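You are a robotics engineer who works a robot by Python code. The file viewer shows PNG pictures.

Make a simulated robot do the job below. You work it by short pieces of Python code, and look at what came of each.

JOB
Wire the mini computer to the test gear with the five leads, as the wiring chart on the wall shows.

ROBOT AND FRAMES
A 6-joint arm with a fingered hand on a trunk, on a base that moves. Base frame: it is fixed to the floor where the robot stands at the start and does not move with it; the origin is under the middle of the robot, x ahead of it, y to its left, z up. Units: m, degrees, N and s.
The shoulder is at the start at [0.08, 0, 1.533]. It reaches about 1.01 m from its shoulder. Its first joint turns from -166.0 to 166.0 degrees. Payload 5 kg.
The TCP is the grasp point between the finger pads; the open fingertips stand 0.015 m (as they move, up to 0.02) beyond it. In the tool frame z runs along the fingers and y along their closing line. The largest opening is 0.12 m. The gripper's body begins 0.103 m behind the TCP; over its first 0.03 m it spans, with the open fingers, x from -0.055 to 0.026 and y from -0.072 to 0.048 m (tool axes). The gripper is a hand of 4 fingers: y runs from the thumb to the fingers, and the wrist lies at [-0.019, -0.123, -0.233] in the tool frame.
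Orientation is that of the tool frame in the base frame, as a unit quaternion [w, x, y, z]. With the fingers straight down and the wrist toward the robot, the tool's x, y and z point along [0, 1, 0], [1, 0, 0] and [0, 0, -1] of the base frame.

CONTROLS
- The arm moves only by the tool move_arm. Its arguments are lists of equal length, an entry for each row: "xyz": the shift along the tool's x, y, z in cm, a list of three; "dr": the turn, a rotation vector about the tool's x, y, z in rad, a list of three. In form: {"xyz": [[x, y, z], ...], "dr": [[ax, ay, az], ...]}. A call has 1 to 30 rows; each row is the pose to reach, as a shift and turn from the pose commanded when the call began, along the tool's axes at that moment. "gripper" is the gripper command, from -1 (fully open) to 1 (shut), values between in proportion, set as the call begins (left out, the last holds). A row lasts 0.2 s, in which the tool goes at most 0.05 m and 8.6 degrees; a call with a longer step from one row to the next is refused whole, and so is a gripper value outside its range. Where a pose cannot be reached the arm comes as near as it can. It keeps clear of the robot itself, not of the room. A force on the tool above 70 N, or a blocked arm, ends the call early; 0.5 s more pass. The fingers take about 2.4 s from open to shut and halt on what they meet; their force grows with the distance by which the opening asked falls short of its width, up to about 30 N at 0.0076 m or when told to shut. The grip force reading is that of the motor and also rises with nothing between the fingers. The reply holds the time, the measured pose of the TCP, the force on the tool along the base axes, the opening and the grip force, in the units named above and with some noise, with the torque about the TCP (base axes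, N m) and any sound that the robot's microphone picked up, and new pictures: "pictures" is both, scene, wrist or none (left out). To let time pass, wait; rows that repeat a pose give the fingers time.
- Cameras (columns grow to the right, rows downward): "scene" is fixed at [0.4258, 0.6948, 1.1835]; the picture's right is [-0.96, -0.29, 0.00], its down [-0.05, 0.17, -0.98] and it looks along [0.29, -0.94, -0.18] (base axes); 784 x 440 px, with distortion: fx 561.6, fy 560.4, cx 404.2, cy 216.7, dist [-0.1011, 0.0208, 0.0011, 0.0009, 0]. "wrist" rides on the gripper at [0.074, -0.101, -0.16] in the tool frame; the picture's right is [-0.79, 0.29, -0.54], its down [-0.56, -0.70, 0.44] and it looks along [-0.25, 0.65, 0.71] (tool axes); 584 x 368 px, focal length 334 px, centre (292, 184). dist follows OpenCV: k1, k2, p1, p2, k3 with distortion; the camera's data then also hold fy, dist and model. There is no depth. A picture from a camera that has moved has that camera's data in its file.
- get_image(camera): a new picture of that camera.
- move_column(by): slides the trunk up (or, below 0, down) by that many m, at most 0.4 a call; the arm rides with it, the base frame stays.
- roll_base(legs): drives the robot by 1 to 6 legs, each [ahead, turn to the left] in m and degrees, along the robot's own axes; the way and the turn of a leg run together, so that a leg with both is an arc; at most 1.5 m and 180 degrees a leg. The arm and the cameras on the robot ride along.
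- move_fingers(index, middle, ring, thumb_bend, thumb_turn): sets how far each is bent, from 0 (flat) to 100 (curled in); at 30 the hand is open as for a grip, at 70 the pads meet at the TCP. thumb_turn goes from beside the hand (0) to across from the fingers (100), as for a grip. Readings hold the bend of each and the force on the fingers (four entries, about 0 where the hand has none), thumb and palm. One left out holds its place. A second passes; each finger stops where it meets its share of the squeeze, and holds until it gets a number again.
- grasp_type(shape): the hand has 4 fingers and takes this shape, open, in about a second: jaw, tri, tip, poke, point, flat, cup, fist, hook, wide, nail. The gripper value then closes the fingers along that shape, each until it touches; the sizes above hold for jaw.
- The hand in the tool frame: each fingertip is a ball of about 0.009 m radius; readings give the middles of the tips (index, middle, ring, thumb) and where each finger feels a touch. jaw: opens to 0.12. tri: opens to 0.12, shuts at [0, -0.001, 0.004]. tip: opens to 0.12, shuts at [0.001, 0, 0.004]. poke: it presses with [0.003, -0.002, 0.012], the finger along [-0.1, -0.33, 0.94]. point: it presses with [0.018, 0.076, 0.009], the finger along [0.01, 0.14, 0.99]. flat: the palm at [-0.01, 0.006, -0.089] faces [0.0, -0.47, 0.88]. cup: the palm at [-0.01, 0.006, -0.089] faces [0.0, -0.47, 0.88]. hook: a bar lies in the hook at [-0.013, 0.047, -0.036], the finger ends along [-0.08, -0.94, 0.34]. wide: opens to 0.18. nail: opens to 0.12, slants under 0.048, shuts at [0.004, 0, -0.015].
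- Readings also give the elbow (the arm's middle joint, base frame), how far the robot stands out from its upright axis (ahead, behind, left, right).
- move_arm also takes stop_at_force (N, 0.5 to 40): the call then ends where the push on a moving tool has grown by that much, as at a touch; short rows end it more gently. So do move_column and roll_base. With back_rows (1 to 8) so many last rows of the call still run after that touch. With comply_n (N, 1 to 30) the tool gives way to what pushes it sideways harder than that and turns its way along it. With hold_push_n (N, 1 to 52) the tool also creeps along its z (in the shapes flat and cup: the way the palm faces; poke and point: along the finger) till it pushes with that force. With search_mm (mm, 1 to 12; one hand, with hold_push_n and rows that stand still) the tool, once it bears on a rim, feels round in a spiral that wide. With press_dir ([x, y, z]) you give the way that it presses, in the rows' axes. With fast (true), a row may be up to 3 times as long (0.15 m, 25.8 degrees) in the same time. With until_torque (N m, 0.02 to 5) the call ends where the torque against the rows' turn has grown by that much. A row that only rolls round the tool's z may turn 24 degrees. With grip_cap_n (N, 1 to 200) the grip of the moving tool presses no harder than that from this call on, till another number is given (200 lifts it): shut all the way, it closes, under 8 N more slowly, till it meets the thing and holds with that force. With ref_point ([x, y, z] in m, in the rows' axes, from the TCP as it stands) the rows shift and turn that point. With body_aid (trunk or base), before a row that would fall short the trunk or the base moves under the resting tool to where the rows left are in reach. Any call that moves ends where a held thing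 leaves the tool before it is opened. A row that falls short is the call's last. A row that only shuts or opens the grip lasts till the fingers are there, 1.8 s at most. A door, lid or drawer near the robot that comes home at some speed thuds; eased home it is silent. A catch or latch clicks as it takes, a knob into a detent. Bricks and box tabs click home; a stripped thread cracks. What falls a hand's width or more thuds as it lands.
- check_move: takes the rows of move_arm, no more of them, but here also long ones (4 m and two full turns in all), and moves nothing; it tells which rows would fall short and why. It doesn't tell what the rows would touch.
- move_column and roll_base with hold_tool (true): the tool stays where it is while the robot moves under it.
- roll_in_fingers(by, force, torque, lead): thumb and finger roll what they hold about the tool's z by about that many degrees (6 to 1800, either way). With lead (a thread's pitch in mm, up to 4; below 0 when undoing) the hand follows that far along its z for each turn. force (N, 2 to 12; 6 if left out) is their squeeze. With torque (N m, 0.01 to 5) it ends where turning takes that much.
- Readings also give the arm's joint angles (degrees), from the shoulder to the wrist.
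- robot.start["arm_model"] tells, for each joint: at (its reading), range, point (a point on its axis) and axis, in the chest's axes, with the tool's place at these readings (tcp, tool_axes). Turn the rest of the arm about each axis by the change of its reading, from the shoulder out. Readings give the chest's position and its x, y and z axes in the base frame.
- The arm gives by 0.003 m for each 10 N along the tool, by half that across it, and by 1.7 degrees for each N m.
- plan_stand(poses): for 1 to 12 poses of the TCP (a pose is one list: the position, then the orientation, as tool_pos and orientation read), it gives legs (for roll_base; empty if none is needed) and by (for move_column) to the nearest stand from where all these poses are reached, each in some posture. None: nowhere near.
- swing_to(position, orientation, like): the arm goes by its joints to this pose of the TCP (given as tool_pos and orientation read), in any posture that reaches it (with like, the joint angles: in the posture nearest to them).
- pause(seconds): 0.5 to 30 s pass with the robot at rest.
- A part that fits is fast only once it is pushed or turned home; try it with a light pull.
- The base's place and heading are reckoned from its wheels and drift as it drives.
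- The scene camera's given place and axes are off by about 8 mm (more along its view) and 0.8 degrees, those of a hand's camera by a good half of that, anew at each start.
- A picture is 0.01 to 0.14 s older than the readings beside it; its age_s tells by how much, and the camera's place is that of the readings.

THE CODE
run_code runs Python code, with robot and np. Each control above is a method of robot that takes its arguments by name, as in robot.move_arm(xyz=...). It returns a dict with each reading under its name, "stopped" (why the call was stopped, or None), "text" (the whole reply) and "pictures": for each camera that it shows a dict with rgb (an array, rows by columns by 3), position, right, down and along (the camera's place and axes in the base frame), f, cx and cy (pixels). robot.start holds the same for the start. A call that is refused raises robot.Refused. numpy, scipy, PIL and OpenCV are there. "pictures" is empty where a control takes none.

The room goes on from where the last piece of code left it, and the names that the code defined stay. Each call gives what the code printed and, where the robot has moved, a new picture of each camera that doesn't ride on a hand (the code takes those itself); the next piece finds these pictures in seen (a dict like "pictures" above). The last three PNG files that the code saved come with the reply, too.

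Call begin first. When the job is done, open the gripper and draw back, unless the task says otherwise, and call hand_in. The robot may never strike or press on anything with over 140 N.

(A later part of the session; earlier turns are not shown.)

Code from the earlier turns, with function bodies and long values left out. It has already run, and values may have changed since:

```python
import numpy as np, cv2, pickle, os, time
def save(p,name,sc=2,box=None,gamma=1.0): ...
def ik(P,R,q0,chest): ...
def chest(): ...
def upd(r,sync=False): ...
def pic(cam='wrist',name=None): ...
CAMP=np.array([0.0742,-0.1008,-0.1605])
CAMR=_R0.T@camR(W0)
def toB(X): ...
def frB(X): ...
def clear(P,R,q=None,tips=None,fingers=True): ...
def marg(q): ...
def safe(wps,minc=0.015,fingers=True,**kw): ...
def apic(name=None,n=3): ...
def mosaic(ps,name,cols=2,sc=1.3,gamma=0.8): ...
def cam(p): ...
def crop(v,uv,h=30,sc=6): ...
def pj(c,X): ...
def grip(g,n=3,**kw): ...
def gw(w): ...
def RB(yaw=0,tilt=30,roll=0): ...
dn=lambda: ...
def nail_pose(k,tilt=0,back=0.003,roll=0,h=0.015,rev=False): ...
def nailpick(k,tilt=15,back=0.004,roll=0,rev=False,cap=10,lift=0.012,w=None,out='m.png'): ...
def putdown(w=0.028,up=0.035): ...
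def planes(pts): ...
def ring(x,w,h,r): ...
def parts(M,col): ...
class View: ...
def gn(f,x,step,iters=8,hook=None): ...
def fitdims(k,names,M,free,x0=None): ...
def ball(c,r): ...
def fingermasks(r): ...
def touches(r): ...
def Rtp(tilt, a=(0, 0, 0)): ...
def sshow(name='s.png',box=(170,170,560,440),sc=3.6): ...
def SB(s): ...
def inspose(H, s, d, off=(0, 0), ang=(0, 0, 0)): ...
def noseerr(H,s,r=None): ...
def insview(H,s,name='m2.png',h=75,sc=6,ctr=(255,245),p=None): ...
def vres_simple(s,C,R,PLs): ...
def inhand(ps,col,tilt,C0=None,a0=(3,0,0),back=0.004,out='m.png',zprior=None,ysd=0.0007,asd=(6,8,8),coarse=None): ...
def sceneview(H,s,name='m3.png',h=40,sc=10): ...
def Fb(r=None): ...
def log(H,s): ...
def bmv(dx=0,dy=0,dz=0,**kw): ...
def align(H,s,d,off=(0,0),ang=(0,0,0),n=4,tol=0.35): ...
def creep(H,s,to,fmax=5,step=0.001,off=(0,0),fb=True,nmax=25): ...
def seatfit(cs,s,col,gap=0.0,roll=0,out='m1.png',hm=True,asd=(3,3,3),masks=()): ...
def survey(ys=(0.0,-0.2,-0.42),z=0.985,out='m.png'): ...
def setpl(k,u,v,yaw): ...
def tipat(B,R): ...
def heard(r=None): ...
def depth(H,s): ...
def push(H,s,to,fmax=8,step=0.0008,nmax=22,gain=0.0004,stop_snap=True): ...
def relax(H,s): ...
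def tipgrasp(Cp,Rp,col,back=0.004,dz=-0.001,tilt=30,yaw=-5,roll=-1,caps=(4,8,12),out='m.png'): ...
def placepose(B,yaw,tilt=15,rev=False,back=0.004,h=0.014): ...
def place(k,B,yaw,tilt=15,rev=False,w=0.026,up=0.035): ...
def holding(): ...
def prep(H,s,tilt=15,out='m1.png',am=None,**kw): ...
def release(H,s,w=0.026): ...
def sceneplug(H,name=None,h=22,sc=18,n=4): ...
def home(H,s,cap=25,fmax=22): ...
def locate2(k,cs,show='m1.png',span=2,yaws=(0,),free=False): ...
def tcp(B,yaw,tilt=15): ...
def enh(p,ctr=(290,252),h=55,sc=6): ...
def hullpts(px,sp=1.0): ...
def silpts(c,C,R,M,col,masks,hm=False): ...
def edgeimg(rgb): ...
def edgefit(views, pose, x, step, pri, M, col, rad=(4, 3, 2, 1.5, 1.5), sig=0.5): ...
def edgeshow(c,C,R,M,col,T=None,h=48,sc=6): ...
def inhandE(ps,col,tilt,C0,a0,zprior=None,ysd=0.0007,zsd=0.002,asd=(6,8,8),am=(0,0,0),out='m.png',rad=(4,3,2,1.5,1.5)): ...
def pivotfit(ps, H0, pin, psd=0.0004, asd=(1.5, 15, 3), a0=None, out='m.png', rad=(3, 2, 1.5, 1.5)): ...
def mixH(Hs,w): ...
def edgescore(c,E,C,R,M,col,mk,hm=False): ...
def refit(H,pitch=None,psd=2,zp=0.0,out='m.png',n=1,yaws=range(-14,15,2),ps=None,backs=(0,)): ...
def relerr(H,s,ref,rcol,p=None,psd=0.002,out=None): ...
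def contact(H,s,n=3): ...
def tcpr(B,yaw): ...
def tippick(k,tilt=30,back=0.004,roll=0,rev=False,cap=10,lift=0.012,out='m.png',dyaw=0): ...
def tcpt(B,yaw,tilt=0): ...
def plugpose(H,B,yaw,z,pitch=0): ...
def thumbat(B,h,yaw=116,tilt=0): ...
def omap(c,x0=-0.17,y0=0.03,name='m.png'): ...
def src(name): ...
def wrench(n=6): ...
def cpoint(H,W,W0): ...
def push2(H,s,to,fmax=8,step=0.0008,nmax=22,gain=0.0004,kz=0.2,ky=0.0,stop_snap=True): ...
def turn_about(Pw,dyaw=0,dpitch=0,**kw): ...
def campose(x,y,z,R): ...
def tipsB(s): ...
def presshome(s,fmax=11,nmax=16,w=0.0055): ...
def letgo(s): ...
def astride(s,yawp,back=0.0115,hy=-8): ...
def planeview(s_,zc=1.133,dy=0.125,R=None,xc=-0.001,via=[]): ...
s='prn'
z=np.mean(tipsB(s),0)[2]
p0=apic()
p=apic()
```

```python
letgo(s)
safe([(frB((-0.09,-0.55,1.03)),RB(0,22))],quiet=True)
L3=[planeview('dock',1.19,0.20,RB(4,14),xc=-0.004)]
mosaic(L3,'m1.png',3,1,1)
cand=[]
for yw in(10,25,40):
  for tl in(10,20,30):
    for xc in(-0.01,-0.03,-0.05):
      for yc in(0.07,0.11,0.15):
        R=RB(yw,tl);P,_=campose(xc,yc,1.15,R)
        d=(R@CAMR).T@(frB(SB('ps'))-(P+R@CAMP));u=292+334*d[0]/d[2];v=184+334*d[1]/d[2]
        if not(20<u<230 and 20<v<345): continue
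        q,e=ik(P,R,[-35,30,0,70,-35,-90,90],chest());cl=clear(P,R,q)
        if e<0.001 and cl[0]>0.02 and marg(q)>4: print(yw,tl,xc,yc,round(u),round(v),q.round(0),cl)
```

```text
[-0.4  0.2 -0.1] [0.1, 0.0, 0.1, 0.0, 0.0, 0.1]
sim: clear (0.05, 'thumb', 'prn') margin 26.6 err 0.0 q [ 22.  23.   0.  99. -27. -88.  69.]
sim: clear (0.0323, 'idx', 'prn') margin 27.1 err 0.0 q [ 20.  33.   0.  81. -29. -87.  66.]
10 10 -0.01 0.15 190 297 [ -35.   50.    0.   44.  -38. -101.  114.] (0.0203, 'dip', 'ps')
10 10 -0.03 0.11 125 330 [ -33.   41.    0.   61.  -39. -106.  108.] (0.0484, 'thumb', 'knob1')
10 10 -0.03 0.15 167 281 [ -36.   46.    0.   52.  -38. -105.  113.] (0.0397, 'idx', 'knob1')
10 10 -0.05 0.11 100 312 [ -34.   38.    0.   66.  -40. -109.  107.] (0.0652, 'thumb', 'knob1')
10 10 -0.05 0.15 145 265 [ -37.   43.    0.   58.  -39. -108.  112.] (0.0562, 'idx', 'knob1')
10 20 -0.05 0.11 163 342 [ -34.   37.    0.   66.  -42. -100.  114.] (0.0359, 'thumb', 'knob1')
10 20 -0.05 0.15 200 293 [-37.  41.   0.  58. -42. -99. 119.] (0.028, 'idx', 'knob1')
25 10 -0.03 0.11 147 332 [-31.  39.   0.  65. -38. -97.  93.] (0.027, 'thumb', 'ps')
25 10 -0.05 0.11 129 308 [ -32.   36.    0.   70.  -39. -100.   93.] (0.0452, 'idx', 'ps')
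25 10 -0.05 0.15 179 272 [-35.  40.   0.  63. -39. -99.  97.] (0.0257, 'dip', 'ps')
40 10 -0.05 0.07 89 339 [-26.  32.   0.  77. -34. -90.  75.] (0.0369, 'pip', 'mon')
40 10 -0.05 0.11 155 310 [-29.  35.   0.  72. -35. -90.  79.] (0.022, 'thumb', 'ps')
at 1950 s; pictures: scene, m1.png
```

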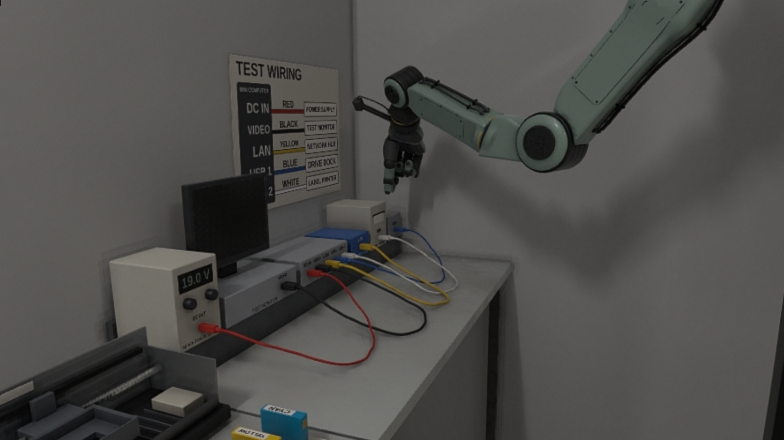

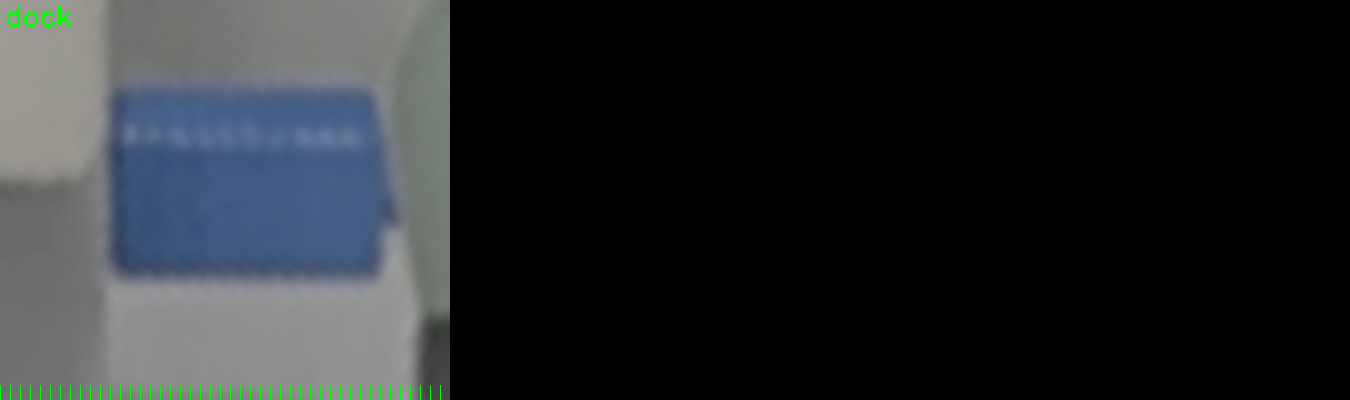

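```python
im=planeview('ps',1.15,0.04,RB(10,10),xc=-0.02,via=[(frB((-0.12,-0.45,1.04)),RB(8,20)),(frB((-0.12,-0.05,1.02)),RB(10,18))])
c=cam(apic());seatfit([c],'ps','r',psd=0.001,out='m1.png');print(toB(c['position']))
ctr=pj(c,frB(SB('ps')+[-0.01,0,0])[None])[0];a=crop(c,ctr,30,7);a=(255*(a/255.)**0.7).astype(np.uint8)
mosaic([im,a],'m.png',2,1.2,1)
```

```text
sim: clear (0.0402, 'thumb', 'ps') margin 1.6 err 0.0 q [ -32.   43.    0.   57.  -39. -105.  108.]
seat ps front [ 0.  -0.3  0.6] ypr [0.7 0.9 5.3]
[-0.0151  0.1008  1.1454]
at 1955 s; pictures: scene, m1.png, m.png
```

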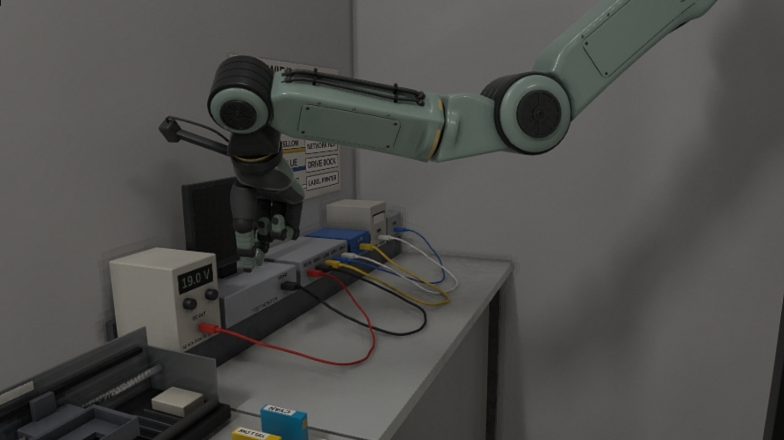

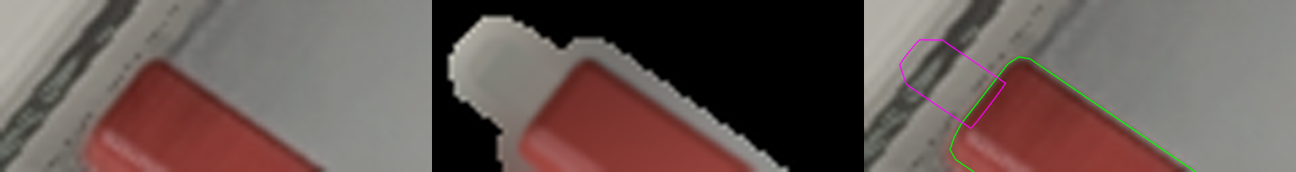

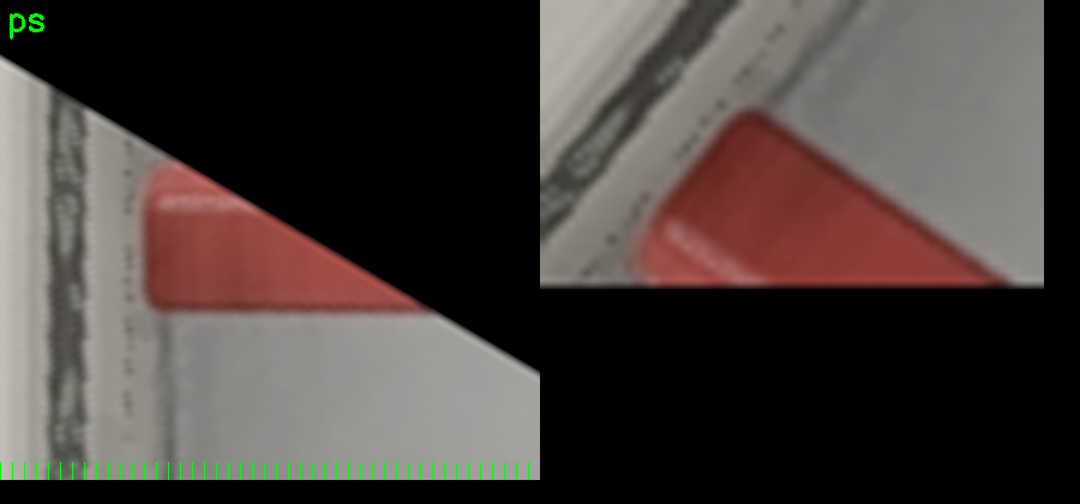

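```python
safe([(frB((-0.13,-0.04,1.0)),RB(25,20)),(frB((-0.25,-0.22,1.04)),RB(60,25)),(frB((-0.30,-0.36,1.10)),RB(75,25))],quiet=True,hold=1)
upd(robot.grasp_type(shape='jaw'));grip(-1,6,grip_cap_n=200)
r=robot.pause(seconds=5);upd(r);print(r['text'][-600:])
save(apic()['rgb'],'m.png',2.2)
a=np.mean([pic('scene')['rgb'].astype(float) for i in range(3)],0).astype(np.uint8)
b=robot.start['pictures']['scene']['rgb'] if robot.start.get('pictures') and 'scene' in robot.start['pictures'] else a
save(np.vstack([b[:,:600],a[:,:600]]),'s.png',1.7,None,0.7)
sshow('s1.png',(90,40,530,440),2.8)
```

```text
sim: clear (0.0713, 'thumb', 'ps') margin 3.0 err 0.0 q [  43.    3.    0.  142.   38. -111.    6.]
gripper_width: 0.1189
finger_force: 0.1
shape: jaw
bend: [31.0, 30.0, 30.0, 30.0, 97.0]
finger forces: [0.0, 0.0, 0.0, 0.0, 0.0, 0.0]
fingertips: [[0.008, 0.0673, 0.0043], [-0.0148, 0.0697, 0.0055], [-0.0369, 0.0698, 0.0012], [0.0004, -0.0699, 0.0023]]
joint angles: [43.5, 3.2, 0.0, 140.9, 38.0, -111.4, 6.4]
elbow: [0.2682, -0.2395, 1.0498]
trunk travel left (down, up): [-0.732, 0.108]
robot x, y, heading: [0.1435, -0.1927, -2.9]
stands out: [0.525, 0.296, 0.338, 0.338]
chest position: [0.1465, -0.1913, 1.4536]
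chest axes: [[0.9986, -0.0526, 0.0], [0.0526, 0.9986, 0.0001], [0.0, -0.0001, 1.0]]
at 1967 s; pictures: scene, m.png, s.png, s1.png
```

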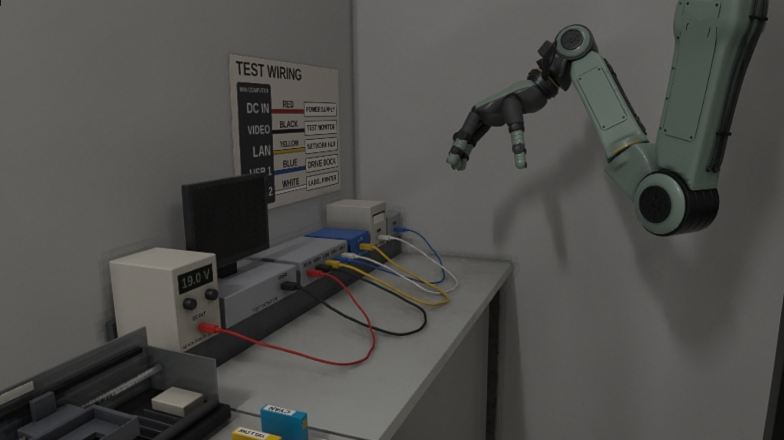

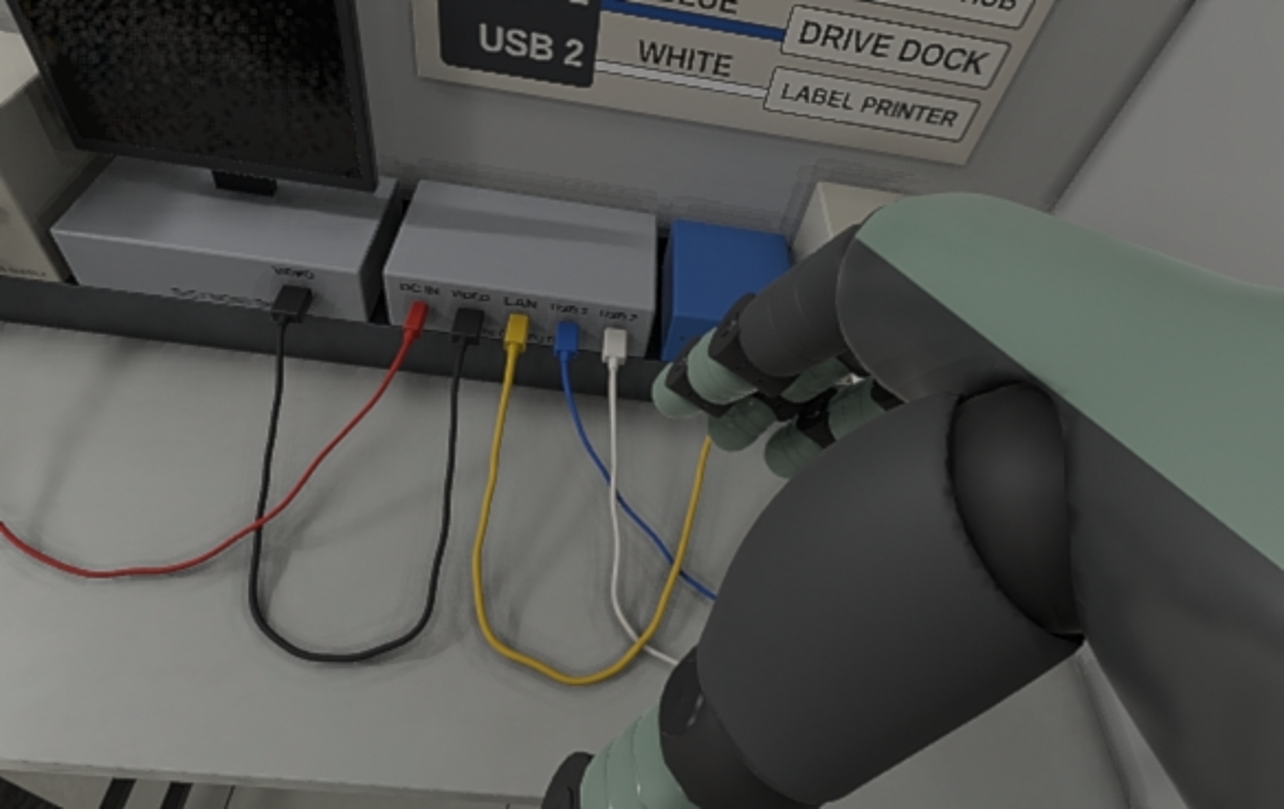

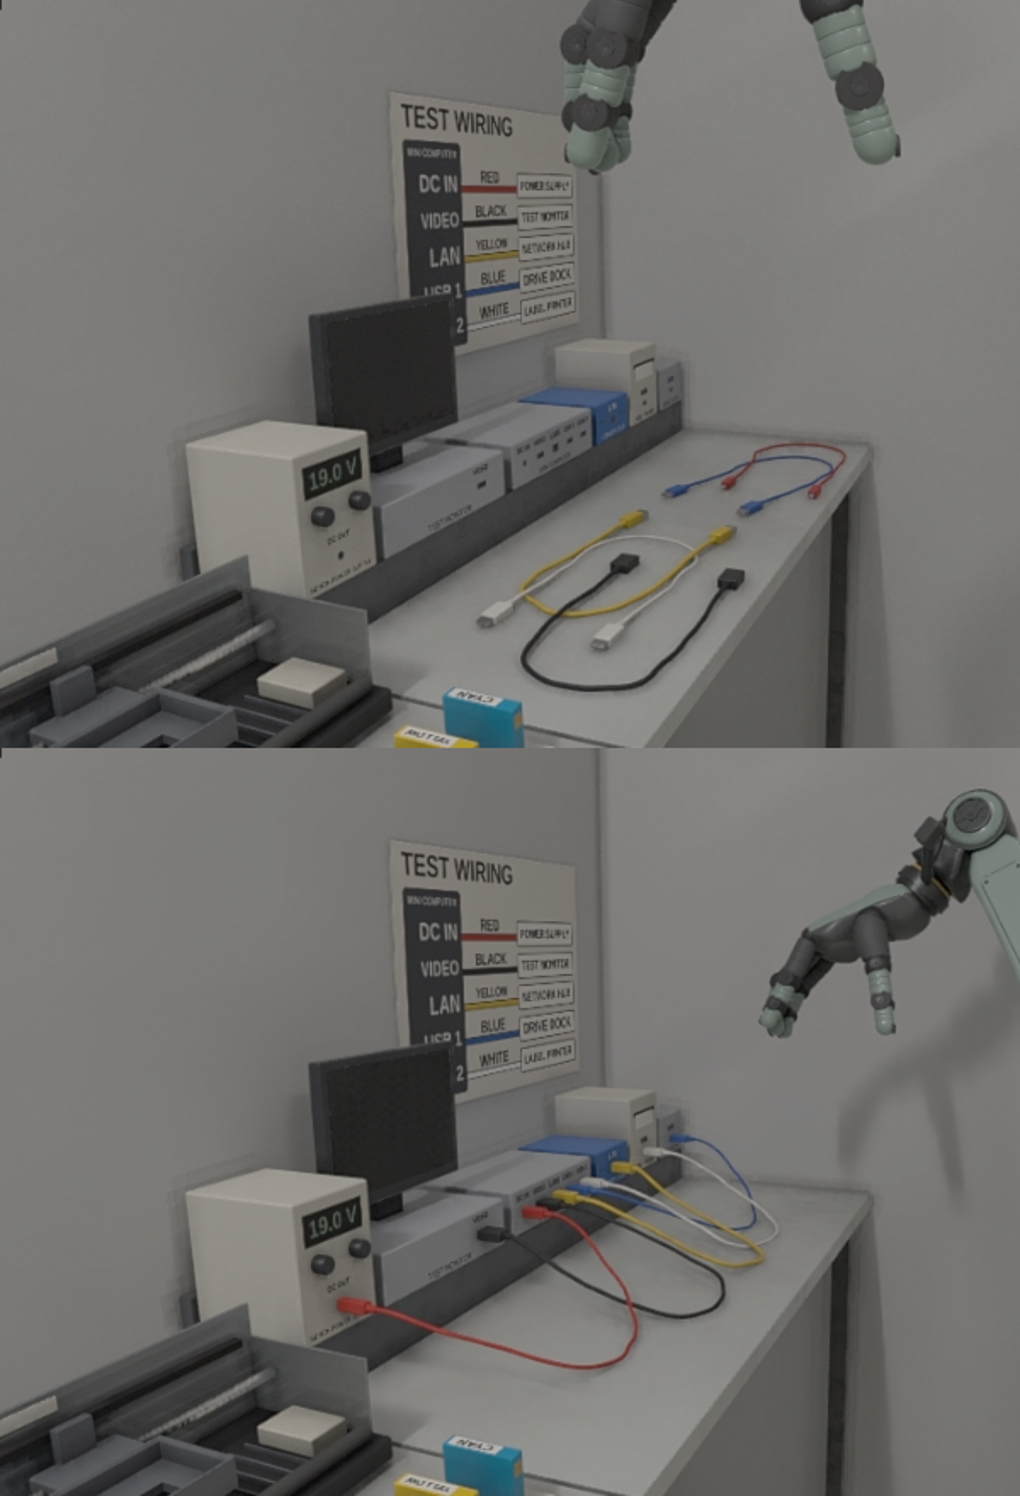

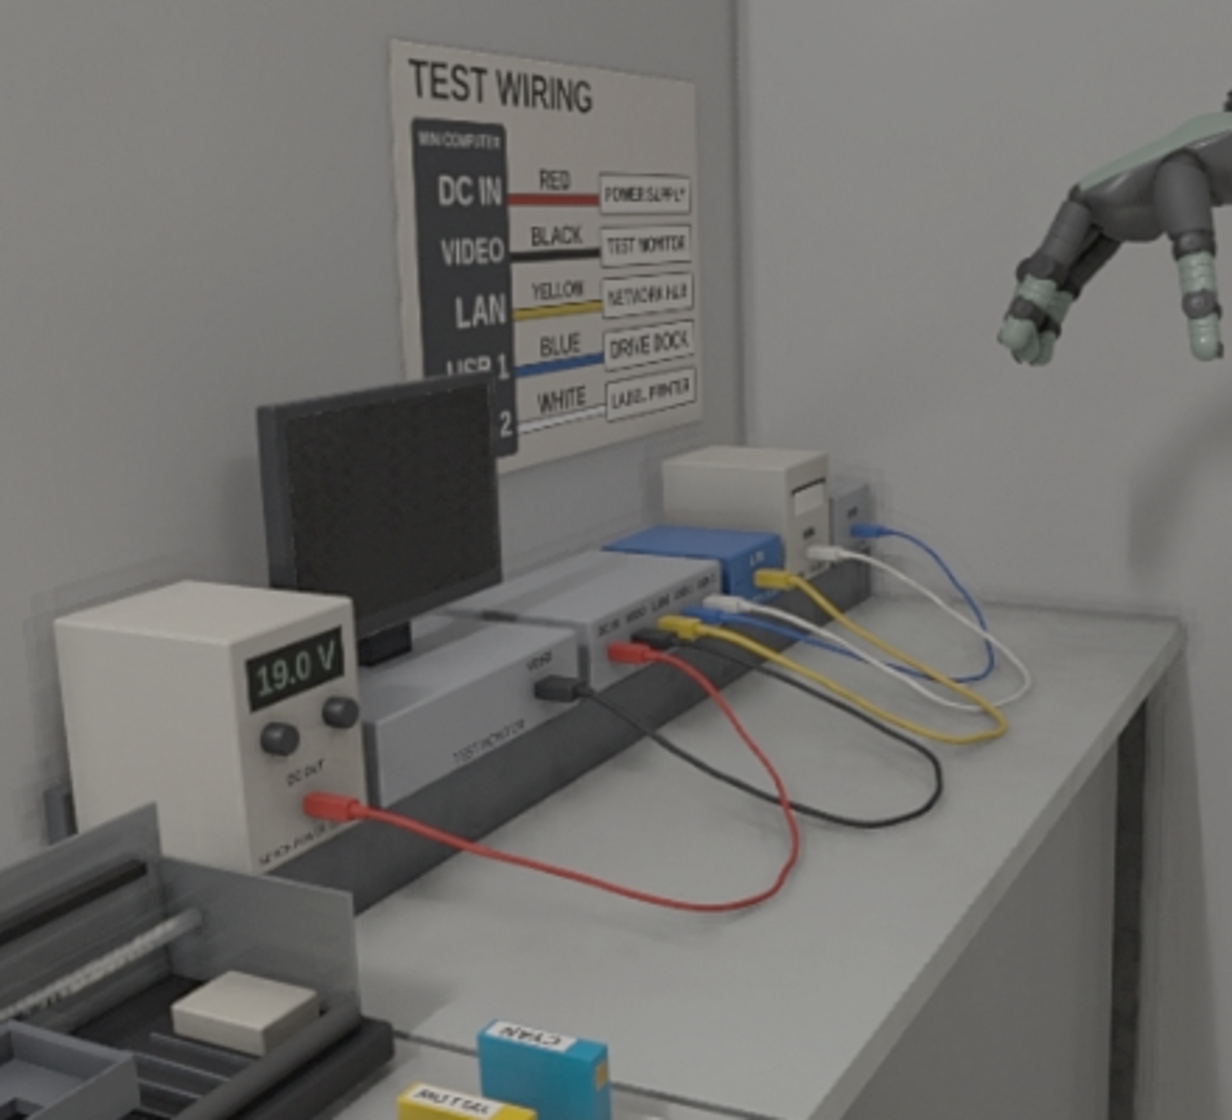

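Request:
hand_in()

```text
Handed in.
```

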